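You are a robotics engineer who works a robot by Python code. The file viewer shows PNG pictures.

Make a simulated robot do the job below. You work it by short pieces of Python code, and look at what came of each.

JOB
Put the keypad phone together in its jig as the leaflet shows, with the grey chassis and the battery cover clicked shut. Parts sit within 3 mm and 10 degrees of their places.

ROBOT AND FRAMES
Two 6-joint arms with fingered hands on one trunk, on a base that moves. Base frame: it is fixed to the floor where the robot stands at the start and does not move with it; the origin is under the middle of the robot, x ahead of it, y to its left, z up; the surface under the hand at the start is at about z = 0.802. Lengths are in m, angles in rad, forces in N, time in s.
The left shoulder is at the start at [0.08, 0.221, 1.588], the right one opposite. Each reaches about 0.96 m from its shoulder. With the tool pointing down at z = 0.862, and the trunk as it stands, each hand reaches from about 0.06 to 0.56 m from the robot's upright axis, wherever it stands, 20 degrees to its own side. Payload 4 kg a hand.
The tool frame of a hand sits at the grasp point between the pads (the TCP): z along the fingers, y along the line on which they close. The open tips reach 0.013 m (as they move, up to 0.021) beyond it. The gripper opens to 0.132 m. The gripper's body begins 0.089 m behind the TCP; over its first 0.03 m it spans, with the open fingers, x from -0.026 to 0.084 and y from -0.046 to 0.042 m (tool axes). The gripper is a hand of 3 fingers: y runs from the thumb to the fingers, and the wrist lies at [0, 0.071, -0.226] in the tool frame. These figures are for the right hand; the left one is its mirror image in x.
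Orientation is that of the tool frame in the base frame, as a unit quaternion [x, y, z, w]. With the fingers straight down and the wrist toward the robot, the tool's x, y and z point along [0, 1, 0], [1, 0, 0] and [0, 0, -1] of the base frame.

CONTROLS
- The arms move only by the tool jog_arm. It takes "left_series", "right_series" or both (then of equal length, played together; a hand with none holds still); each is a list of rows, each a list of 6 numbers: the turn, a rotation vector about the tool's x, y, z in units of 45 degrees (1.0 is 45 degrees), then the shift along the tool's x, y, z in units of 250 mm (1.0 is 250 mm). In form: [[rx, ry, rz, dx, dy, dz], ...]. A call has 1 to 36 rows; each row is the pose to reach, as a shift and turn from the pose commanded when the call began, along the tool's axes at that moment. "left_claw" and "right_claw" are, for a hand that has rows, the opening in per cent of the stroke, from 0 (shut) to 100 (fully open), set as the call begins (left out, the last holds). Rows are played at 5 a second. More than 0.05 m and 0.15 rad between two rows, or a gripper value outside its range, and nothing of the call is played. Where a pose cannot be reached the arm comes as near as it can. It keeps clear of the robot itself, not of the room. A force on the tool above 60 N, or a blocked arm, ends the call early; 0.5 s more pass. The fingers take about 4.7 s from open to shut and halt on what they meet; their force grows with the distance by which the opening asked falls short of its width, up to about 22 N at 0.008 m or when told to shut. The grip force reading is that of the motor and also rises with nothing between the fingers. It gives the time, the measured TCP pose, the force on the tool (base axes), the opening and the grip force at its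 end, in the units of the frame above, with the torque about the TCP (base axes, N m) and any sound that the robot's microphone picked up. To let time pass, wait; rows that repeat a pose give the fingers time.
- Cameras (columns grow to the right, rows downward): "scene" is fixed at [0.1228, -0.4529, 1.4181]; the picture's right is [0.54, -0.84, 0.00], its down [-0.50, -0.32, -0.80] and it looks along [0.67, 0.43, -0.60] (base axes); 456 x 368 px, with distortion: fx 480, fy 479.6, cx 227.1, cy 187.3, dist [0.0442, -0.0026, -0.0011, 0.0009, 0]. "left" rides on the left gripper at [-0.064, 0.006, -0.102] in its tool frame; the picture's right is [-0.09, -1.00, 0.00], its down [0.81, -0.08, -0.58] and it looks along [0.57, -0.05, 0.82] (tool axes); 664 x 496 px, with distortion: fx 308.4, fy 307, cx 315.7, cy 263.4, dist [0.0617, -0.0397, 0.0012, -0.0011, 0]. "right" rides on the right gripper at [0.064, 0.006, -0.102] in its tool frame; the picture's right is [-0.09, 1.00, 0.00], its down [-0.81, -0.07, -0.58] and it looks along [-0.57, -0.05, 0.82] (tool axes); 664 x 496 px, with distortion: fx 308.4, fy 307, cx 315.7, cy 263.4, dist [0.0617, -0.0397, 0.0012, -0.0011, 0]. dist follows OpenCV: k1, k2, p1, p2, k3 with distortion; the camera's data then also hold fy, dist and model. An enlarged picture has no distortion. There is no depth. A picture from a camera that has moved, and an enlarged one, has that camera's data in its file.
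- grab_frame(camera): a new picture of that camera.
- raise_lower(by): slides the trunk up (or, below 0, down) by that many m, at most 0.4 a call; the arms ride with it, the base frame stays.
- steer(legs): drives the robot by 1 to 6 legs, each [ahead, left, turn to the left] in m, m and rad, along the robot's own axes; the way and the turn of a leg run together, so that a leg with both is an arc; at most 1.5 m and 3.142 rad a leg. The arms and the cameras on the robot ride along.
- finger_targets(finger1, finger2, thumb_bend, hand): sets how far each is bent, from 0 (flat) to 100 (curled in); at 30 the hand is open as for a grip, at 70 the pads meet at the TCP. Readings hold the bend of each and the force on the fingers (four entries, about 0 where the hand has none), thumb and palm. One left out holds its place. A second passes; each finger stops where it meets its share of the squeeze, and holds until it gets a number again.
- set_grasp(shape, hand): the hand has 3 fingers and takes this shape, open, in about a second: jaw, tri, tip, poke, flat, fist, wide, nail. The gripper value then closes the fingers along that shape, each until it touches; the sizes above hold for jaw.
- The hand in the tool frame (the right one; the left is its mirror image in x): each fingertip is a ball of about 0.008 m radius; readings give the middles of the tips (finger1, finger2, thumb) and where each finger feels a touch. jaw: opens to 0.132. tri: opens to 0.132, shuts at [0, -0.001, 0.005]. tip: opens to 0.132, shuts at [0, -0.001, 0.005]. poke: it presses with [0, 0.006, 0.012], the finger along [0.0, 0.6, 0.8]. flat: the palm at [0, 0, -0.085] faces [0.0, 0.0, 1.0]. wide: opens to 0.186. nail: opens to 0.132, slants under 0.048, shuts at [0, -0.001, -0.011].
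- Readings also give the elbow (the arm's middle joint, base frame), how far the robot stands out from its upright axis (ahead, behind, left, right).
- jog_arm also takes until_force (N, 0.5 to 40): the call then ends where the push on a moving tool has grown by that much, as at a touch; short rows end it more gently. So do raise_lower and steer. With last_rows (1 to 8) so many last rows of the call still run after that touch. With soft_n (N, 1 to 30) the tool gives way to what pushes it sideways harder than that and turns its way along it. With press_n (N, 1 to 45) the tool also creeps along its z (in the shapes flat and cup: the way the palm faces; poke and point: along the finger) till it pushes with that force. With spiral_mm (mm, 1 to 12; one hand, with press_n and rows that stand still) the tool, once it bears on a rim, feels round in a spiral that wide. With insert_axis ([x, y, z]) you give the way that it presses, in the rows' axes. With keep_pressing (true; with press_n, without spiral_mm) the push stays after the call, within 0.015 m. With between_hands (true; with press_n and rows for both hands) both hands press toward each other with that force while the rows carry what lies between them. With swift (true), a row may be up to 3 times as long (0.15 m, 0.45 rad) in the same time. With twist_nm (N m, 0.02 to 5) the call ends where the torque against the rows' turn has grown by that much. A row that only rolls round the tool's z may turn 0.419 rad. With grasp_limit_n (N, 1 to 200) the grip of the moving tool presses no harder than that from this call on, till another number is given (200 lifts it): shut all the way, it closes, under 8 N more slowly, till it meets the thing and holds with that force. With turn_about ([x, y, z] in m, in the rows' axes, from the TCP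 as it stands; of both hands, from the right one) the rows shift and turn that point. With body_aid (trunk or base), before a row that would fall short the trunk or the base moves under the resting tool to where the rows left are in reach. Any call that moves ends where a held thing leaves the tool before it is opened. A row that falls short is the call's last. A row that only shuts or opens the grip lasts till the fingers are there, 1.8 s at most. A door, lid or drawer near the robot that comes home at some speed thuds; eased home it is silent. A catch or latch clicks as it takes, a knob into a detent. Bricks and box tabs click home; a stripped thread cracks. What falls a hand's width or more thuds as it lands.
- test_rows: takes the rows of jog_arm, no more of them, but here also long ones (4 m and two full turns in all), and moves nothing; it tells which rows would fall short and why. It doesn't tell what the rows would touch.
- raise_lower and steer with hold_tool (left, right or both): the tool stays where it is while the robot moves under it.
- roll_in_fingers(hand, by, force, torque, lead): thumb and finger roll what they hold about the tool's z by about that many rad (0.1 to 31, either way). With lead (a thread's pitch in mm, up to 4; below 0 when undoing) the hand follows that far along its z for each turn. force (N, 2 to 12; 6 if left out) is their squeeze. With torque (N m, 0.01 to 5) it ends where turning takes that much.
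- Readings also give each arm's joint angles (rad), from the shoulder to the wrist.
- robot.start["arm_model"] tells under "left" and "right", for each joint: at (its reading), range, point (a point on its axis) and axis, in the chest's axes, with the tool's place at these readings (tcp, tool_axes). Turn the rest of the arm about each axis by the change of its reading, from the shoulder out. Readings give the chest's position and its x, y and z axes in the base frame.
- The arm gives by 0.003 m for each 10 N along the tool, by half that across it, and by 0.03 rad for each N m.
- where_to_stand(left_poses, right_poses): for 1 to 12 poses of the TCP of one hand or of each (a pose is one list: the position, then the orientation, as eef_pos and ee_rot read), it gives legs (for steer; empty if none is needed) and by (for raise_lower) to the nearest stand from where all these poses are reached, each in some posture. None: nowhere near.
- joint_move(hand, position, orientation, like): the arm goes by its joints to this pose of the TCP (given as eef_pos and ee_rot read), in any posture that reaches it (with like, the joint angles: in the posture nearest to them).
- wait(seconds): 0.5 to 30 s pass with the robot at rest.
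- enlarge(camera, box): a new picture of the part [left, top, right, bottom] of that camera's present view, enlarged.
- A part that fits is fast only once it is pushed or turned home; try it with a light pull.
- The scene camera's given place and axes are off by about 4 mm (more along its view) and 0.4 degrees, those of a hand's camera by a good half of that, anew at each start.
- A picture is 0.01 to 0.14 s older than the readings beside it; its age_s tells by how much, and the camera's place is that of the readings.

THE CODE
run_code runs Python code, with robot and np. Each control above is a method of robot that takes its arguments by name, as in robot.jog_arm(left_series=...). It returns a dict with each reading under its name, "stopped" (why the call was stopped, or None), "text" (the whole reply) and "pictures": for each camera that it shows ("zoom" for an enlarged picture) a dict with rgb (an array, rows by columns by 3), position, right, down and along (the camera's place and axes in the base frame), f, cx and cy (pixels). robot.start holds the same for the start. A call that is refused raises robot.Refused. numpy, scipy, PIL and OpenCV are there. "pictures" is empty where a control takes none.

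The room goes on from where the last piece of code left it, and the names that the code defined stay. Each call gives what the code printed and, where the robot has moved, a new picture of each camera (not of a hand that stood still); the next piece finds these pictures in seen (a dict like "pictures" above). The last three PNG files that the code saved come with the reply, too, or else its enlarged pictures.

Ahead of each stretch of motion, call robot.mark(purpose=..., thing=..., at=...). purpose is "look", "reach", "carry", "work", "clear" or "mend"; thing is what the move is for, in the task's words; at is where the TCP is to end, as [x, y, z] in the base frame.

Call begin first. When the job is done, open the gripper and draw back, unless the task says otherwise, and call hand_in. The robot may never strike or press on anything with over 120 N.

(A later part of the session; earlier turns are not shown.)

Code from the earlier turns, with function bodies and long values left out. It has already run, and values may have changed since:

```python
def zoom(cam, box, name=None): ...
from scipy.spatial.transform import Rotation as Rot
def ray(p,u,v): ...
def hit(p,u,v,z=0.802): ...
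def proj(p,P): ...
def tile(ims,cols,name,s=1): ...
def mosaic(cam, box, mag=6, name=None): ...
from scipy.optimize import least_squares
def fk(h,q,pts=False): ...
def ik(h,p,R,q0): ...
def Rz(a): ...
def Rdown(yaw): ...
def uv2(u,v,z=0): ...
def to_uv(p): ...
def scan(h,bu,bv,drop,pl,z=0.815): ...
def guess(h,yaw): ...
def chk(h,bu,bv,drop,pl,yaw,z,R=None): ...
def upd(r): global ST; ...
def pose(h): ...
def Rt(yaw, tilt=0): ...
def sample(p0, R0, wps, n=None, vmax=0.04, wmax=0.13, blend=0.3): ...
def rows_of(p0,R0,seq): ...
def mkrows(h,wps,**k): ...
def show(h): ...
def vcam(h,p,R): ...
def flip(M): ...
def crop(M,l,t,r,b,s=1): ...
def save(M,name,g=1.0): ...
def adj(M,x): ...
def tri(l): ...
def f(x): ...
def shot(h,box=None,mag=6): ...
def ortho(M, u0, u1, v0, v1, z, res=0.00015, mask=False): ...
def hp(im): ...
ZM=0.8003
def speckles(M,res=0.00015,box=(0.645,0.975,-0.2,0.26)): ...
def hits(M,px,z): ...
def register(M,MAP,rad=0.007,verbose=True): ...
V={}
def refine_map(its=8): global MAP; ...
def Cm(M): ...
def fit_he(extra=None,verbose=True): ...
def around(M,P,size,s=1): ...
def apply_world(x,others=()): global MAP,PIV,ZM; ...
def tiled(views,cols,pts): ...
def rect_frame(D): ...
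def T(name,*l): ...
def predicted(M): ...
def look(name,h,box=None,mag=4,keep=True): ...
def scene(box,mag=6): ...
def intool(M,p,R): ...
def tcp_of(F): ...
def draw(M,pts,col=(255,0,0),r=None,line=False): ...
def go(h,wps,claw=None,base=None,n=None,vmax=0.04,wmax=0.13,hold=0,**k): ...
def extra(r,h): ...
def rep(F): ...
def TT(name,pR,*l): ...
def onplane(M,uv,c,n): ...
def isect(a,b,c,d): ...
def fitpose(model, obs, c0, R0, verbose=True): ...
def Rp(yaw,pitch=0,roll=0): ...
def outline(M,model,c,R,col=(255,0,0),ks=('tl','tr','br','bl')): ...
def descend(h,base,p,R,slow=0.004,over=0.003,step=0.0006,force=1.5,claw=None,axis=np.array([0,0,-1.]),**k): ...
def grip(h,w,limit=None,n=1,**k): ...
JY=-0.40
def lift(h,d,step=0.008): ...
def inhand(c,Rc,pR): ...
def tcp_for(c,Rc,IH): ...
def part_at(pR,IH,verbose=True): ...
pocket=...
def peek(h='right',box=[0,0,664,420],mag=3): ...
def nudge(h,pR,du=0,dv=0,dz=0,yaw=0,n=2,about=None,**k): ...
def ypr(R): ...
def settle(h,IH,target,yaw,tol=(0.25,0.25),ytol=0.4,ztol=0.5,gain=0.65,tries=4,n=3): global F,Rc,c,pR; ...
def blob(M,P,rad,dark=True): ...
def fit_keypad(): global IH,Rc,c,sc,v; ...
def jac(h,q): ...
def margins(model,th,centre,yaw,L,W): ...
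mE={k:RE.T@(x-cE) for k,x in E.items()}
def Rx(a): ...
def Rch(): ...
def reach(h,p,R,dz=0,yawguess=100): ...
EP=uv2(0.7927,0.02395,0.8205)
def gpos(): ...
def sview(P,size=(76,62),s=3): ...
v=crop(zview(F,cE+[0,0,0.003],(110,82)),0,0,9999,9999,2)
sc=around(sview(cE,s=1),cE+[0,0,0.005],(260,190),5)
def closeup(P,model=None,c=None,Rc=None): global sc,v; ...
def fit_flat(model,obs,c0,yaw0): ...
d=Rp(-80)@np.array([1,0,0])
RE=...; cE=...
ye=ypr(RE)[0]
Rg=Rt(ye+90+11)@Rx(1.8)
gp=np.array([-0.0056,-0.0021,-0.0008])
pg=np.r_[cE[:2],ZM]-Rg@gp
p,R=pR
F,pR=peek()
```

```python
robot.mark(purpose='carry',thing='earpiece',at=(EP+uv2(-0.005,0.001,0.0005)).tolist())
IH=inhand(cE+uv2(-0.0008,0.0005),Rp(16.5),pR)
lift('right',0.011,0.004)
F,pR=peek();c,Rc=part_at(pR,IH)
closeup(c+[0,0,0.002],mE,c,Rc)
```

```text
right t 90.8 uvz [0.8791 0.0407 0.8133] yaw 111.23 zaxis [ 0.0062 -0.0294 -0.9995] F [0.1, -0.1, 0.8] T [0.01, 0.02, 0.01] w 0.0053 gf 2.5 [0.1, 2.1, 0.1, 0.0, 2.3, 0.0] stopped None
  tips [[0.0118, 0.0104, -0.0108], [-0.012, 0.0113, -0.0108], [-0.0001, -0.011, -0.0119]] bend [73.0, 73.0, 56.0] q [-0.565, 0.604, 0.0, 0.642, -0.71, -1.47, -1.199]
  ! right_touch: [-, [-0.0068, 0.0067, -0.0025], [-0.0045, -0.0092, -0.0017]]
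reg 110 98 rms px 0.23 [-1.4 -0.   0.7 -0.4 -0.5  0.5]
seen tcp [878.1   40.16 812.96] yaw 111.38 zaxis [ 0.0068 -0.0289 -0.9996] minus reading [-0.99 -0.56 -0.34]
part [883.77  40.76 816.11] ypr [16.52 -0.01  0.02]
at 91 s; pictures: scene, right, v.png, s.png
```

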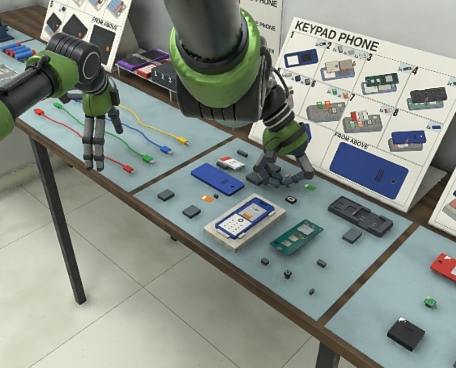

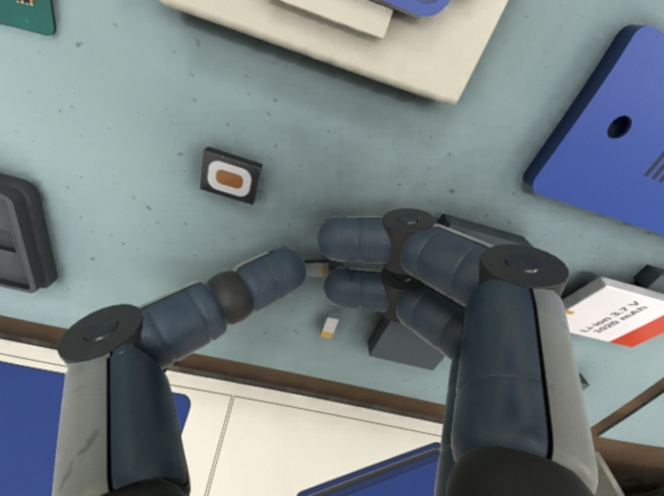

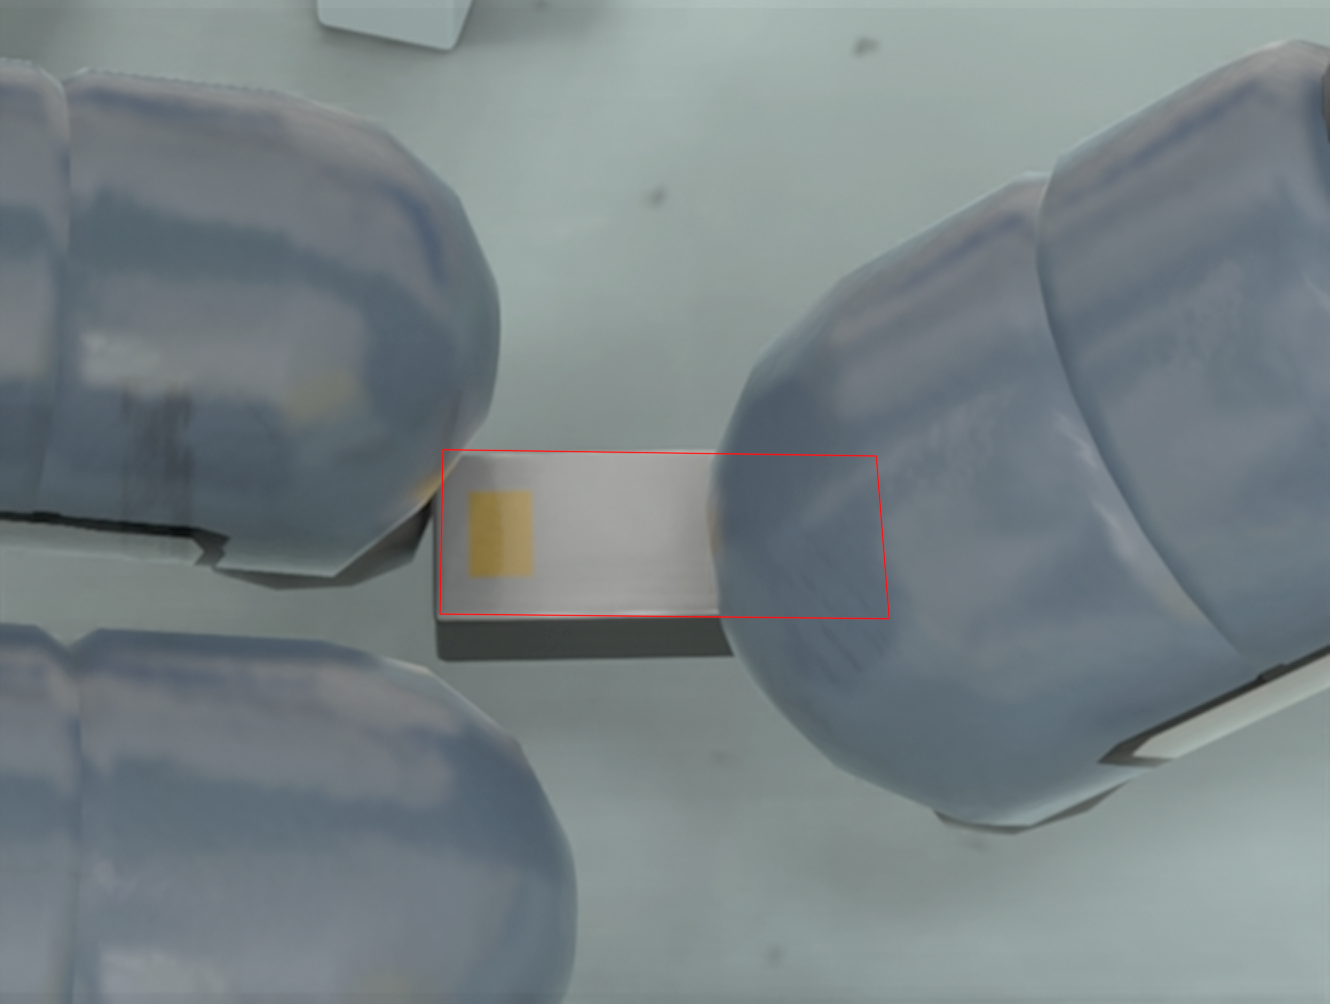

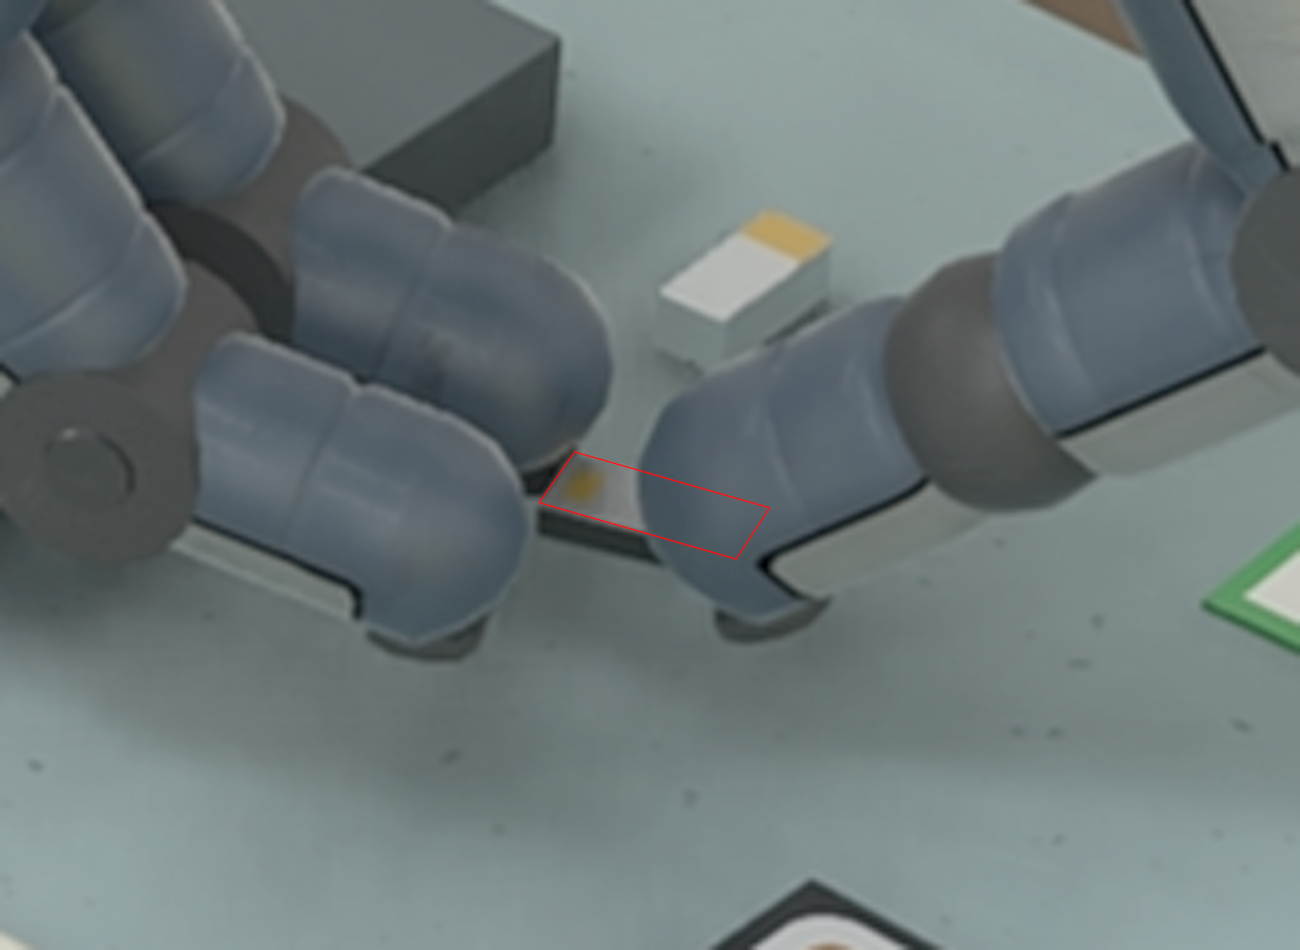

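```python
def fitpe(model,obs,c0,R0,sig=(2,2,2,10,10,10),verbose=True):
    # obs: (name, view, px) for points or ((a,b), view, px) for a point on the edge a-b; weak prior sig (mm, deg)
    sg=np.r_[np.array(sig[:3])/1000,np.radians(sig[3:])]
    def f(x):
        R=Rot.from_rotvec(x[3:]).as_matrix()@R0;r=[]
        for n,M,o in obs:
            if isinstance(n,str): r+=list(proj(M,c0+x[:3]+R@model[n])[0]-o)
            else:
                a,b=proj(M,[c0+x[:3]+R@model[k] for k in n]);t=(b-a)/np.linalg.norm(b-a);r.append(t[0]*(o[1]-a[1])-t[1]*(o[0]-a[0]))
        return np.r_[np.array(r)/1.5,x/sg]
    s=least_squares(f,np.zeros(6),x_scale=[1e-3]*3+[1e-2]*3,loss='soft_l1')
    c=c0+s.x[:3];R=Rot.from_rotvec(s.x[3:]).as_matrix()@R0
    if verbose: print('fit',(to_uv(c)*1000).round(2),'ypr',ypr(R).round(2),'rms %.1f max %.1f'%(s.fun[:-6].std()*1.5,abs(s.fun[:-6]).max()*1.5))
    return c,R
ob=[('pL',v,(501,533)),('bl',v,(437,619)),('bl0',v,(438,661)),(('tl','tr'),v,(480,452)),(('tl','tr'),v,(715,450)),(('bl','br'),v,(715,616)),(('bl0','br0'),v,(725,656)),('pL',sc,(584,485)),('bl',sc,(538,504)),('bl0',sc,(538,535)),(('bl0','br0'),sc,(655,564)),(('bl','br'),sc,(640,532))]
c,Rc=fitpe(mE,ob,c,Rc,(0.5,0.5,0.3,2,2,3));IH=inhand(c,Rc,pR)
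assert abs(ypr(Rc)[0]-17.5)<2 and abs(ypr(Rc)[1:]).max()<4
dy=JY-ypr(Rc)[0];Rtgt=Rz(dy)@Rc
pt,Rt_=tcp_for(EP+[0,0,0.00275+0.004],Rtgt,IH);p,R=pR
go('right',[(np.r_[p[:2],0.834],R,0.01),(pt+[0,0,0.010],Rt_),(pt,Rt_,0.004)],base=pR,vmax=0.018,hold=1)
F,pR=peek();c,Rc=part_at(pR,IH)
closeup(c,mE,c,Rc);save(pocket(outline(v,mE,c,Rc),'ep'),'v.png',0.7)
```

```text
fit [883.81  40.93 816.08] ypr [17.65 -1.12 -0.71] rms 1.7 max 4.1
right t 93.5 uvz [0.7887 0.0262 0.8218] yaw 92.98 zaxis [-0.0069 -0.027  -0.9996] F [-0.2, 0.3, -0.6] T [0.0, 0.01, -0.01] w 0.0054 gf 3.3 [0.0, 2.7, 0.0, 0.1, 2.8, 0.0] stopped None
  tips [[0.0118, 0.0104, -0.0108], [-0.012, 0.0113, -0.0108], [-0.0001, -0.011, -0.0119]] bend [73.0, 73.0, 56.0] q [-0.623, 0.344, 0.0, 1.101, -0.607, -1.852, -1.03]
  ! right_touch: [-, [-0.0069, 0.0052, -0.0025], [-0.0054, -0.0083, -0.0014]]
reg 101 95 rms px 0.18 [-1.3 -1.   0.4 -0.7 -0.1  0.8]
seen tcp [786.86  25.37 823.71] yaw 93.10 zaxis [-0.0047 -0.0289 -0.9996] minus reading [-1.87 -0.81  1.91]
part [792.53  24.31 826.82] ypr [-0.64 -1.   -0.68]
at 93 s; pictures: scene, right, s.png, v.png
```

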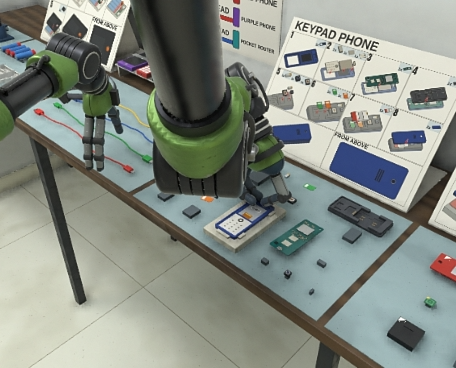

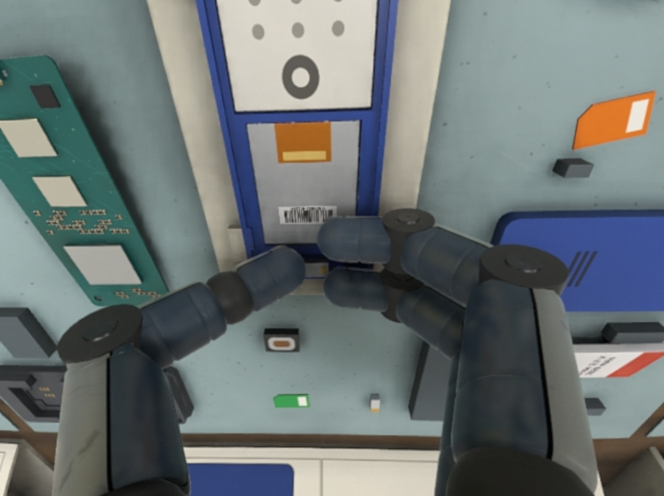

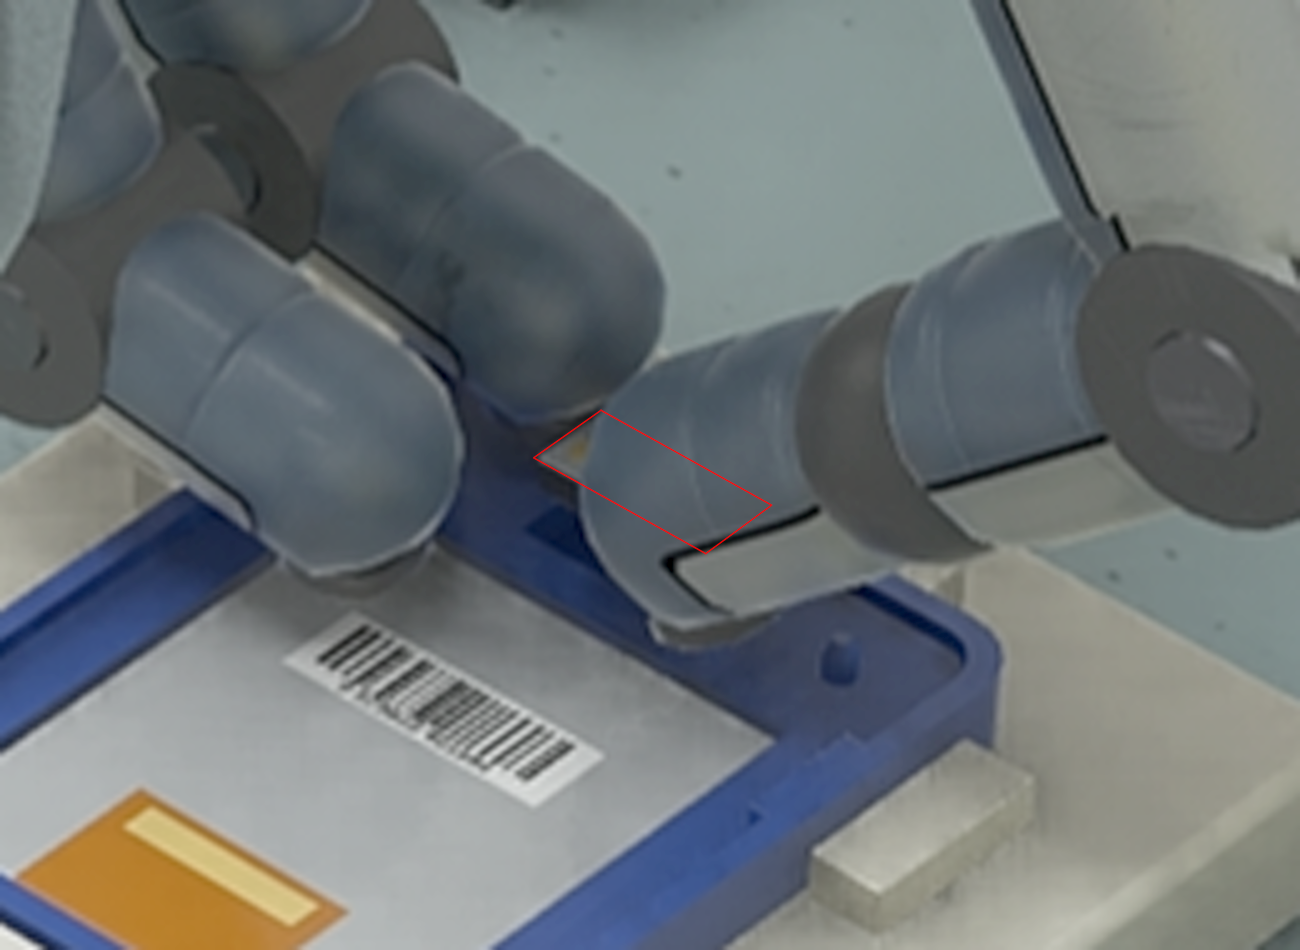

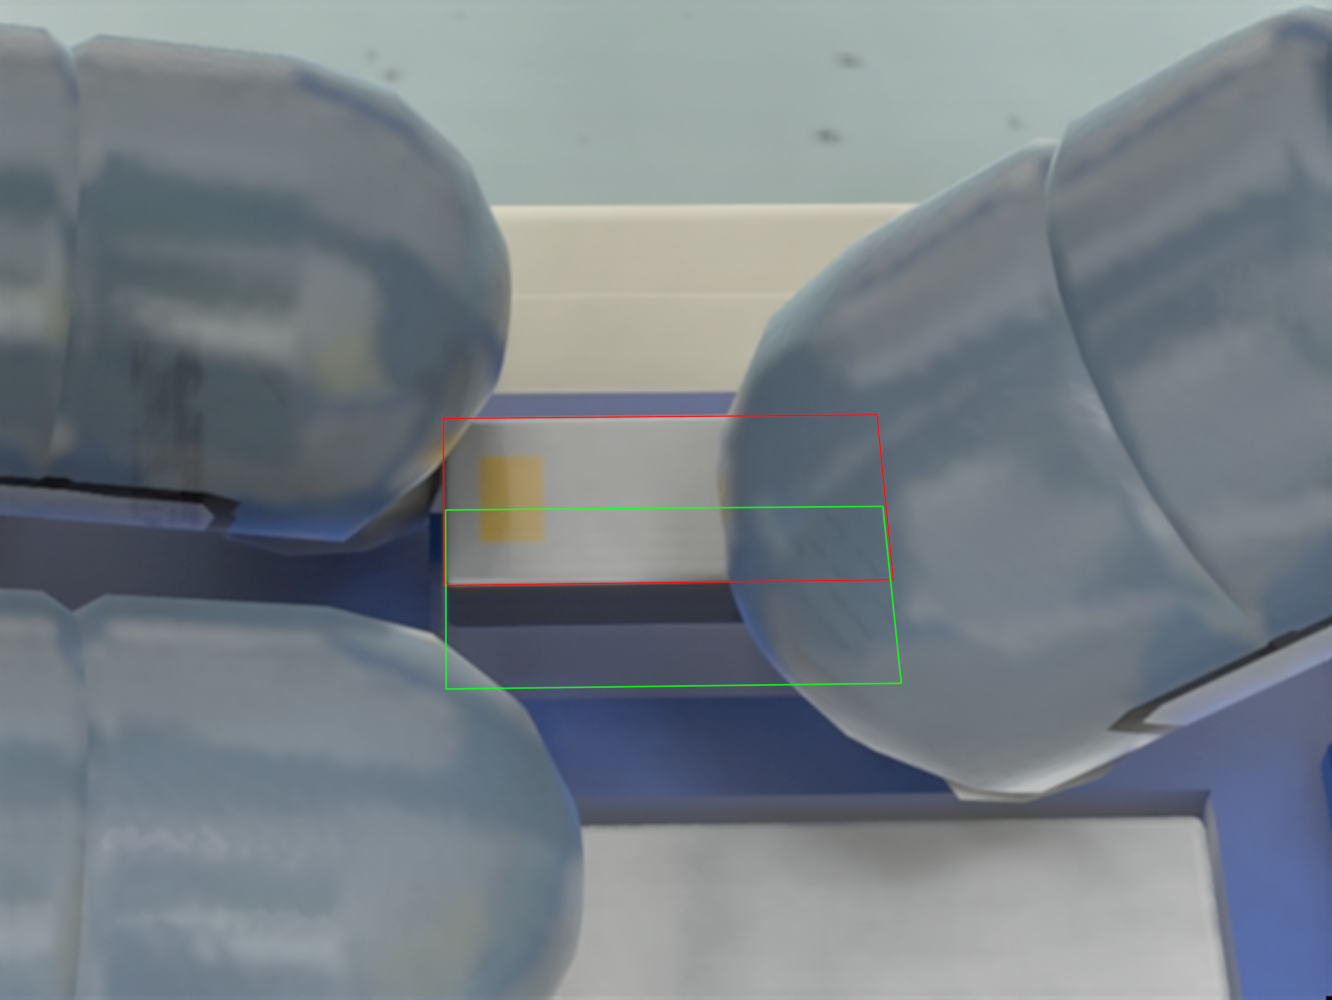

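```python
for px in[(429,513),(431,630),(530,700),(795,696),(1210,791)]: print((to_uv(hit(v,*px,0.8205))*1000).round(2))
print((to_uv(hit(sc,525,533,0.8205))*1000).round(2))
Fo=[V[n] for n in V if n.startswith('Rv') and abs(to_uv(tcp_of(V[n])[0])[0]-0.7117)<0.0002][-1]
im=ortho(Fo,0.780,0.805,0.0,0.05,0.8205,0.00004);save(im,'o.png',0.6)
c=c+uv2(0,-0.0001);IH=inhand(c,Rc,pR)
EP=uv2(0.7926,0.0243,0.8205)
e=to_uv(EP-(c-Rc[:,2]*0.00275))*1000;print(e)
nudge('right',pR,e[0],e[1],e[2]+0.7,n=3,hold=1)
F,pR=peek();c,Rc=part_at(pR,IH);margins(mE,0.00275,EP,JY,7.8,15.8)
closeup(c,mE,c,Rc)
```

```text
[796.62  32.16 820.5 ]
[791.62  32.16 820.5 ]
[788.66  28.82 820.5 ]
[788.64  19.72 820.5 ]
[784.52   5.89 820.5 ]
[788.8   31.76 820.5 ]
[ 0.0249  0.1251 -3.5692]
right t 94.3 uvz [0.7878 0.0258 0.8211] yaw 92.98 zaxis [-0.0069 -0.027  -0.9996] F [-0.5, -0.5, 0.0] T [0.01, -0.04, -0.01] w 0.0054 gf 3.4 [0.0, 2.7, 0.0, 0.1, 2.8, 0.0] stopped None
  tips [[0.0118, 0.0104, -0.0108], [-0.012, 0.0113, -0.0108], [-0.0001, -0.011, -0.0119]] bend [73.0, 73.0, 56.0] q [-0.623, 0.346, 0.0, 1.089, -0.606, -1.843, -1.025]
  ! right_touch: [-, [-0.0066, 0.0051, -0.0033], [-0.0055, -0.0095, -0.0025]]
reg 103 97 rms px 0.14 [-0.4 -1.4  0.5 -1.4  1.1  0.6]
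seen tcp [787.2   25.49 821.42] yaw 93.14 zaxis [-0.0046 -0.0286 -0.9996] minus reading [-0.57 -0.32  0.32]
part [792.87  24.33 824.53] ypr [-0.6  -1.   -0.66]
margins far,near,left,right [0.13 0.8  0.49 0.48] heights [1.3 1.4 1.1 1.3]
at 94 s; pictures: scene, o.png, v.png, s.png
```

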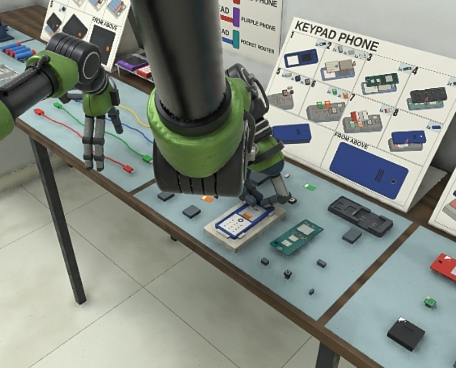

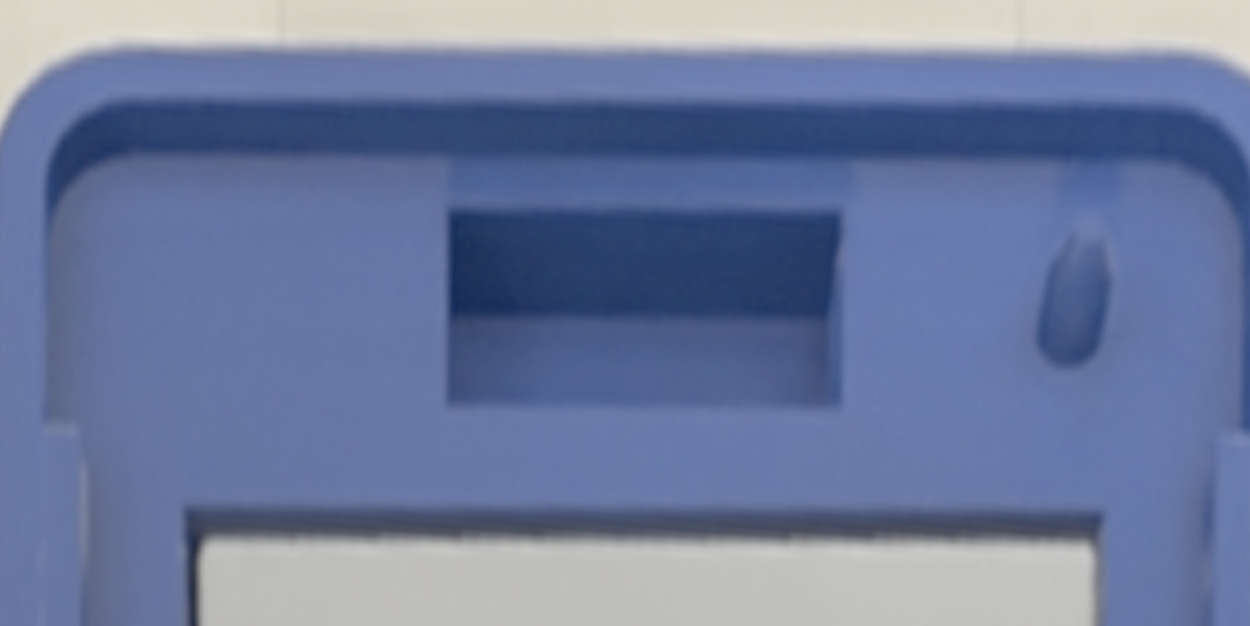

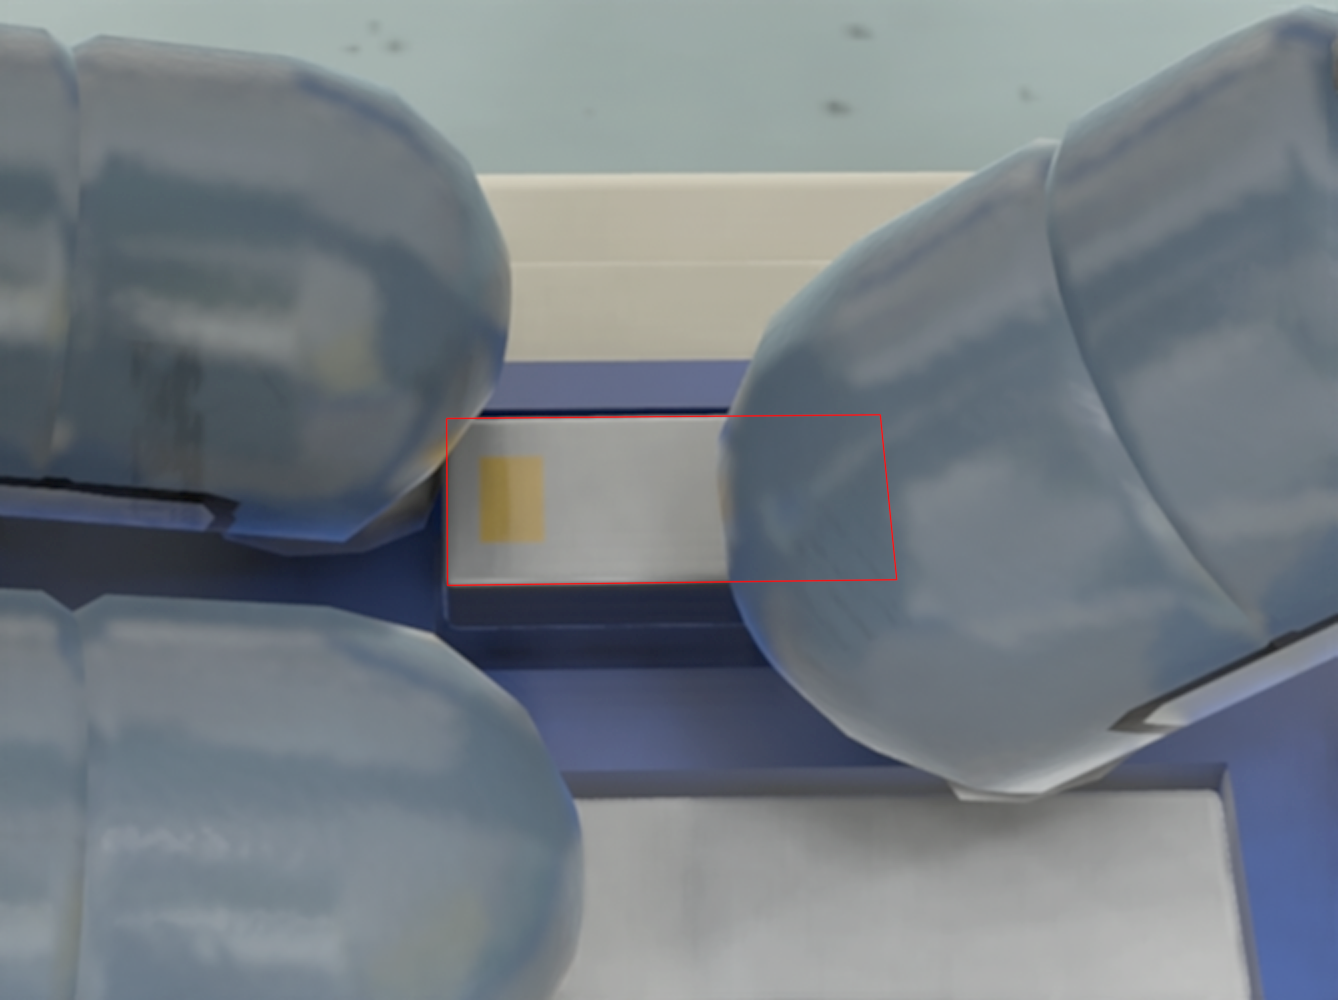

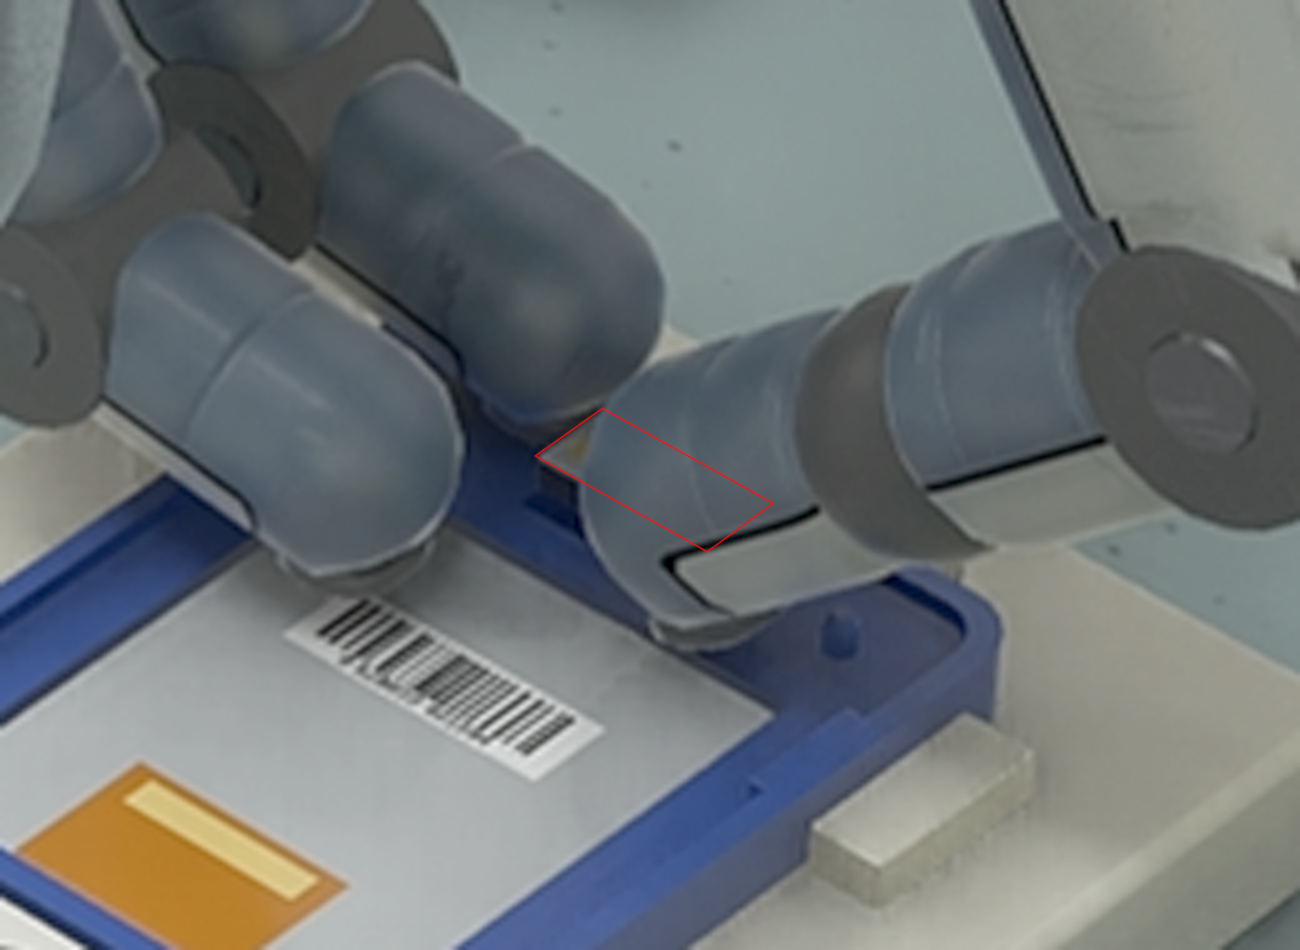

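```python
EP=uv2(0.79265,0.02422,0.8205)
nudge('right',pR,-0.2,-0.1,-0.9,n=2)
F,pR=peek();c,Rc=part_at(pR,IH);m=margins(mE,0.00275,EP,-0.3,7.85,15.8)
if m.min()>0.08:
    robot.mark(purpose='clear',thing='earpiece',at=(pR[0]+[0,0,0.02]).tolist())
    grip('right',0.0095,n=3);F,pR=peek()
closeup(c)
```

```text
right t 95.5 uvz [0.787  0.0265 0.82  ] yaw 92.98 zaxis [-0.0047 -0.0287 -0.9996] F [-0.9, 0.8, 2.5] T [0.03, -0.07, 0.04] w 0.0057 gf 3.1 [0.1, 6.2, 0.0, 0.1, 3.4, 0.0] stopped None
  tips [[0.0118, 0.0104, -0.0108], [-0.0115, 0.011, -0.0114], [-0.0001, -0.011, -0.0119]] bend [73.0, 73.0, 55.0] q [-0.623, 0.349, 0.0, 1.082, -0.606, -1.84, -1.021]
  ! right_touch: [-, [-0.0101, 0.0071, -0.0037], [-0.0052, -0.0097, -0.0021]]
reg 99 92 rms px 0.16 [-1.  -0.4  0.3  1.1 -0.2  1.8]
seen tcp [787.52  25.69 820.32] yaw 93.14 zaxis [-0.0041 -0.0283 -0.9996] minus reading [ 0.47 -0.81  0.32]
part [793.18  24.52 823.42] ypr [-0.59 -1.03 -0.64]
margins far,near,left,right [-0.12  1.07  0.21  0.76] heights [0.2 0.3 0.  0.2]
at 96 s; pictures: scene, v.png, s.png
```

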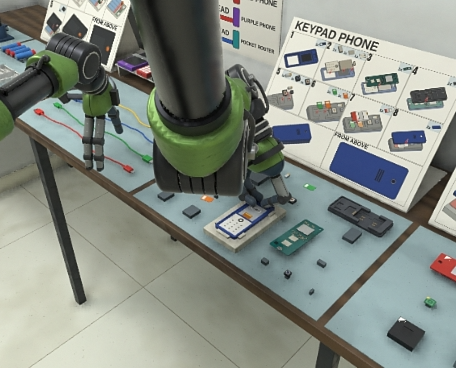

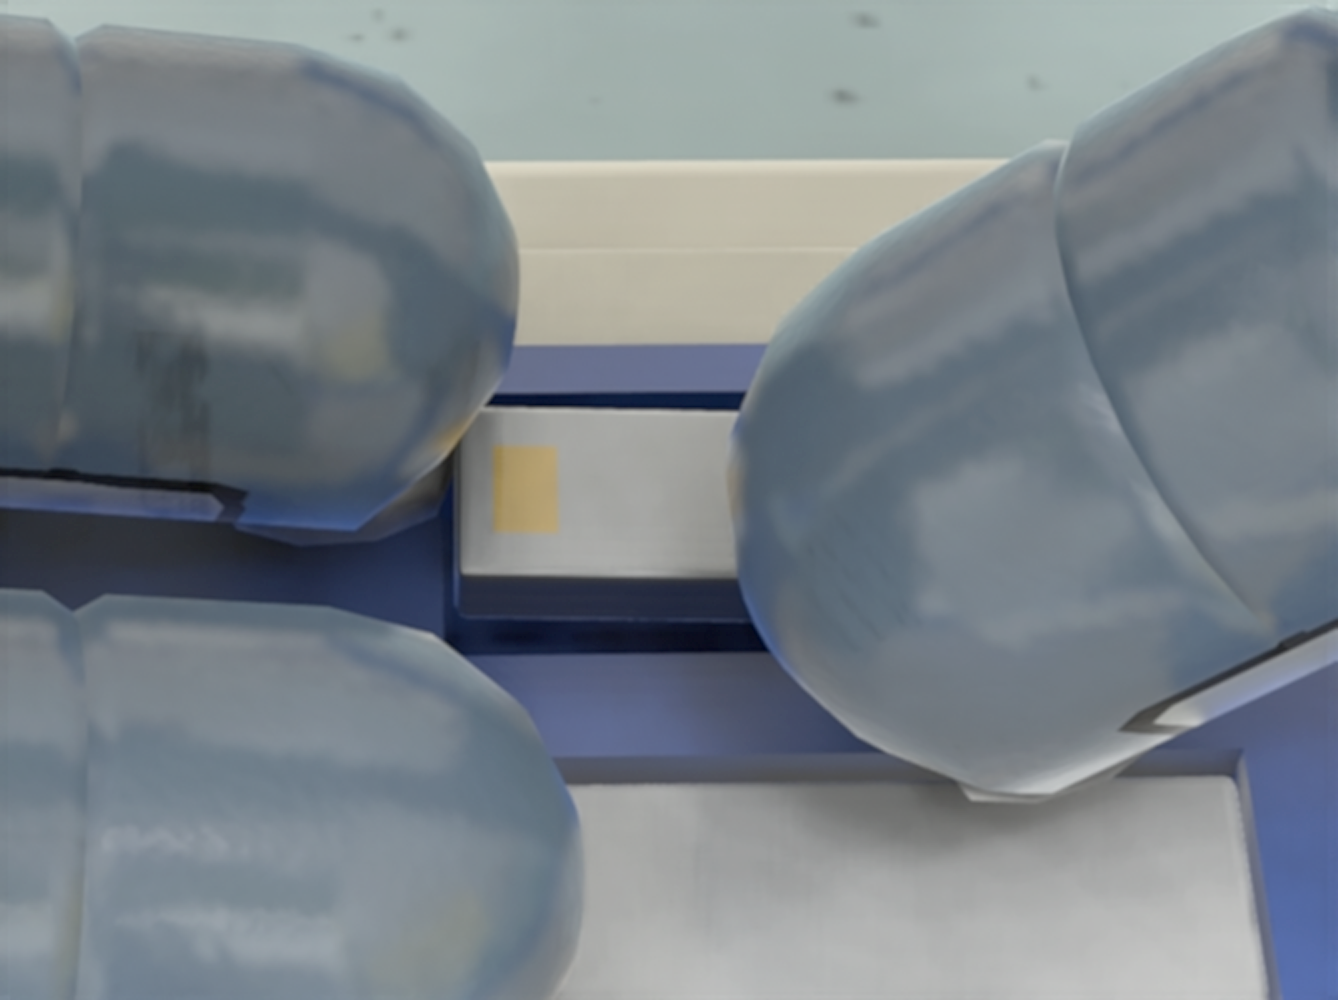

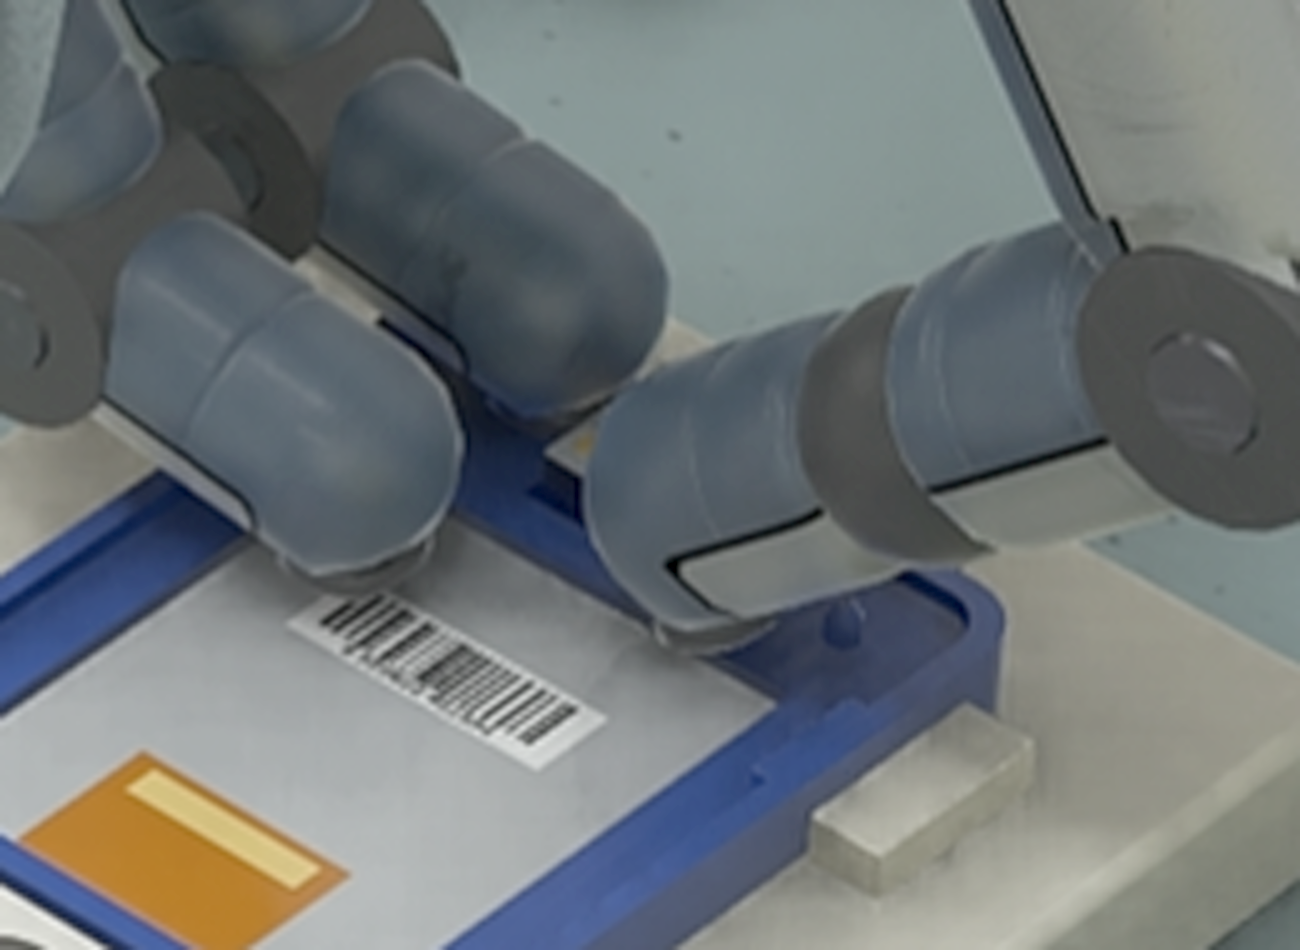

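```python
nudge('right',pR,-0.55,0.0,0.5,n=2)
F,pR=peek();c,Rc=part_at(pR,IH)
closeup(c,mE,c,Rc)
```

```text
right t 96.3 uvz [0.7883 0.026  0.8192] yaw 92.98 zaxis [-0.0047 -0.0287 -0.9996] F [-0.8, 0.7, 1.9] T [0.02, -0.03, 0.02] w 0.0057 gf 3.6 [0.0, 5.4, 0.0, 0.1, 3.4, 0.0] stopped None
  tips [[0.0118, 0.0104, -0.0108], [-0.0115, 0.011, -0.0114], [-0.0001, -0.011, -0.0119]] bend [73.0, 73.0, 55.0] q [-0.621, 0.347, 0.0, 1.086, -0.606, -1.838, -1.023]
  ! right_touch: [-, [-0.0095, 0.0067, -0.0019], [-0.0049, -0.0104, -0.0022]]
reg 102 96 rms px 0.22 [-1.  -1.5  1.3 -1.1  1.4  1.7]
seen tcp [787.67  24.79 820.02] yaw 93.15 zaxis [-0.0037 -0.0278 -0.9996] minus reading [-0.58 -1.21  0.82]
part [793.34  23.63 823.13] ypr [-0.59 -1.05 -0.62]
at 96 s; pictures: scene, v.png, s.png
```

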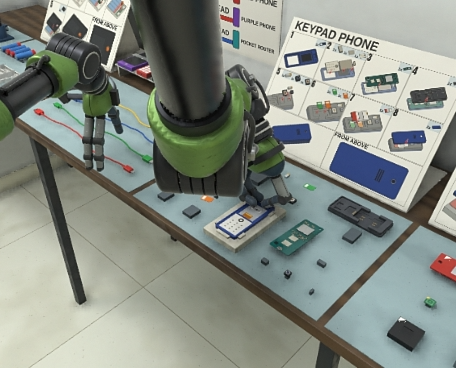

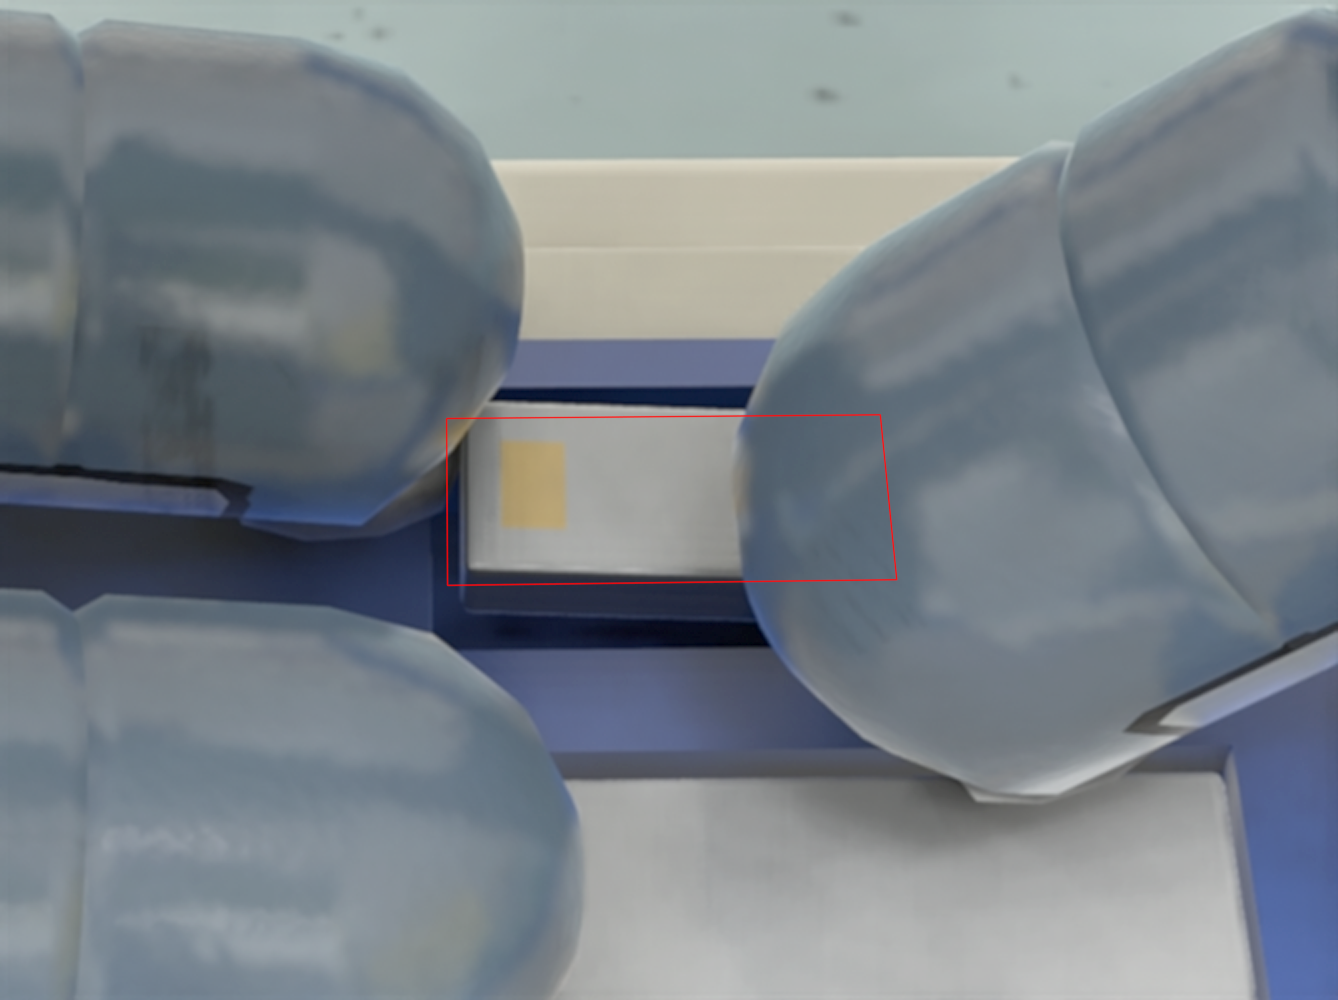

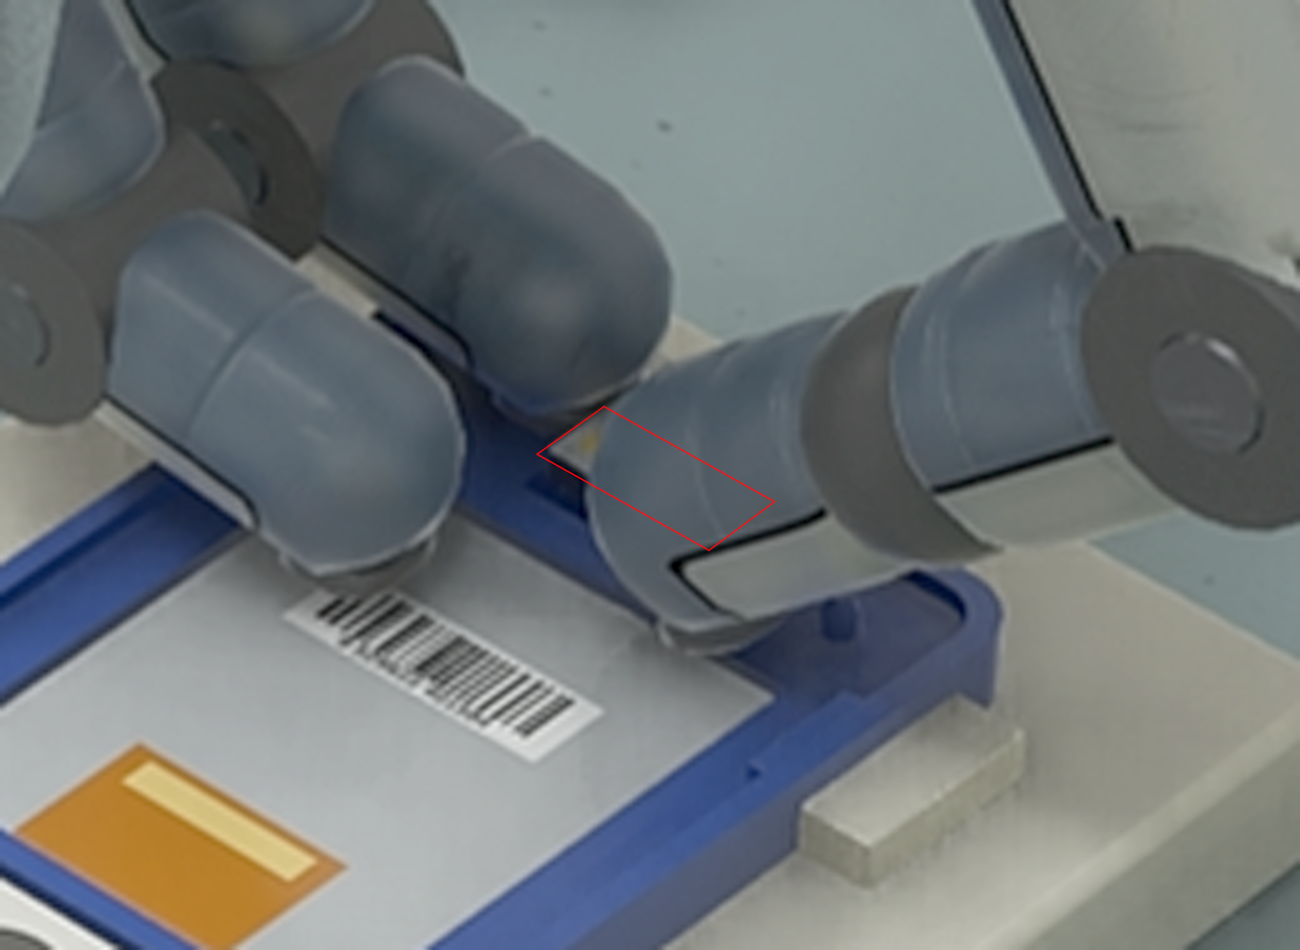

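```python
nudge('right',pR,-0.15,0.3,0.8,n=2,hold=3)
F,pR=peek();c,Rc=part_at(pR,IH)
closeup(c,mE,c,Rc)
```

```text
right t 97.5 uvz [0.7877 0.0259 0.8193] yaw 92.98 zaxis [-0.0047 -0.0287 -0.9996] F [-0.2, 0.5, 0.9] T [0.02, -0.03, 0.01] w 0.0056 gf 2.8 [0.1, 3.2, 0.0, 0.0, 3.1, 0.0] stopped None
  tips [[0.0118, 0.0104, -0.0108], [-0.0115, 0.011, -0.0114], [-0.0001, -0.011, -0.0119]] bend [73.0, 73.0, 55.0] q [-0.623, 0.346, 0.0, 1.087, -0.606, -1.841, -1.023]
  ! left_mean force: [0.13, 0.13, -0.25]
  ! right_mean force: [-0.39, -0.23, 0.36]
  ! right_touch: [-, [-0.0069, 0.005, -0.0039], [-0.0045, -0.009, -0.0016]]
reg 102 95 rms px 0.19 [-1.2 -0.3 -0.1 -0.5  1.6  1.8]
seen tcp [786.98  25.33 820.44] yaw 93.12 zaxis [-0.0047 -0.0286 -0.9996] minus reading [-0.69 -0.57  1.14]
part [792.65  24.16 823.54] ypr [-0.61 -1.   -0.66]
at 98 s; pictures: scene, v.png, s.png
```

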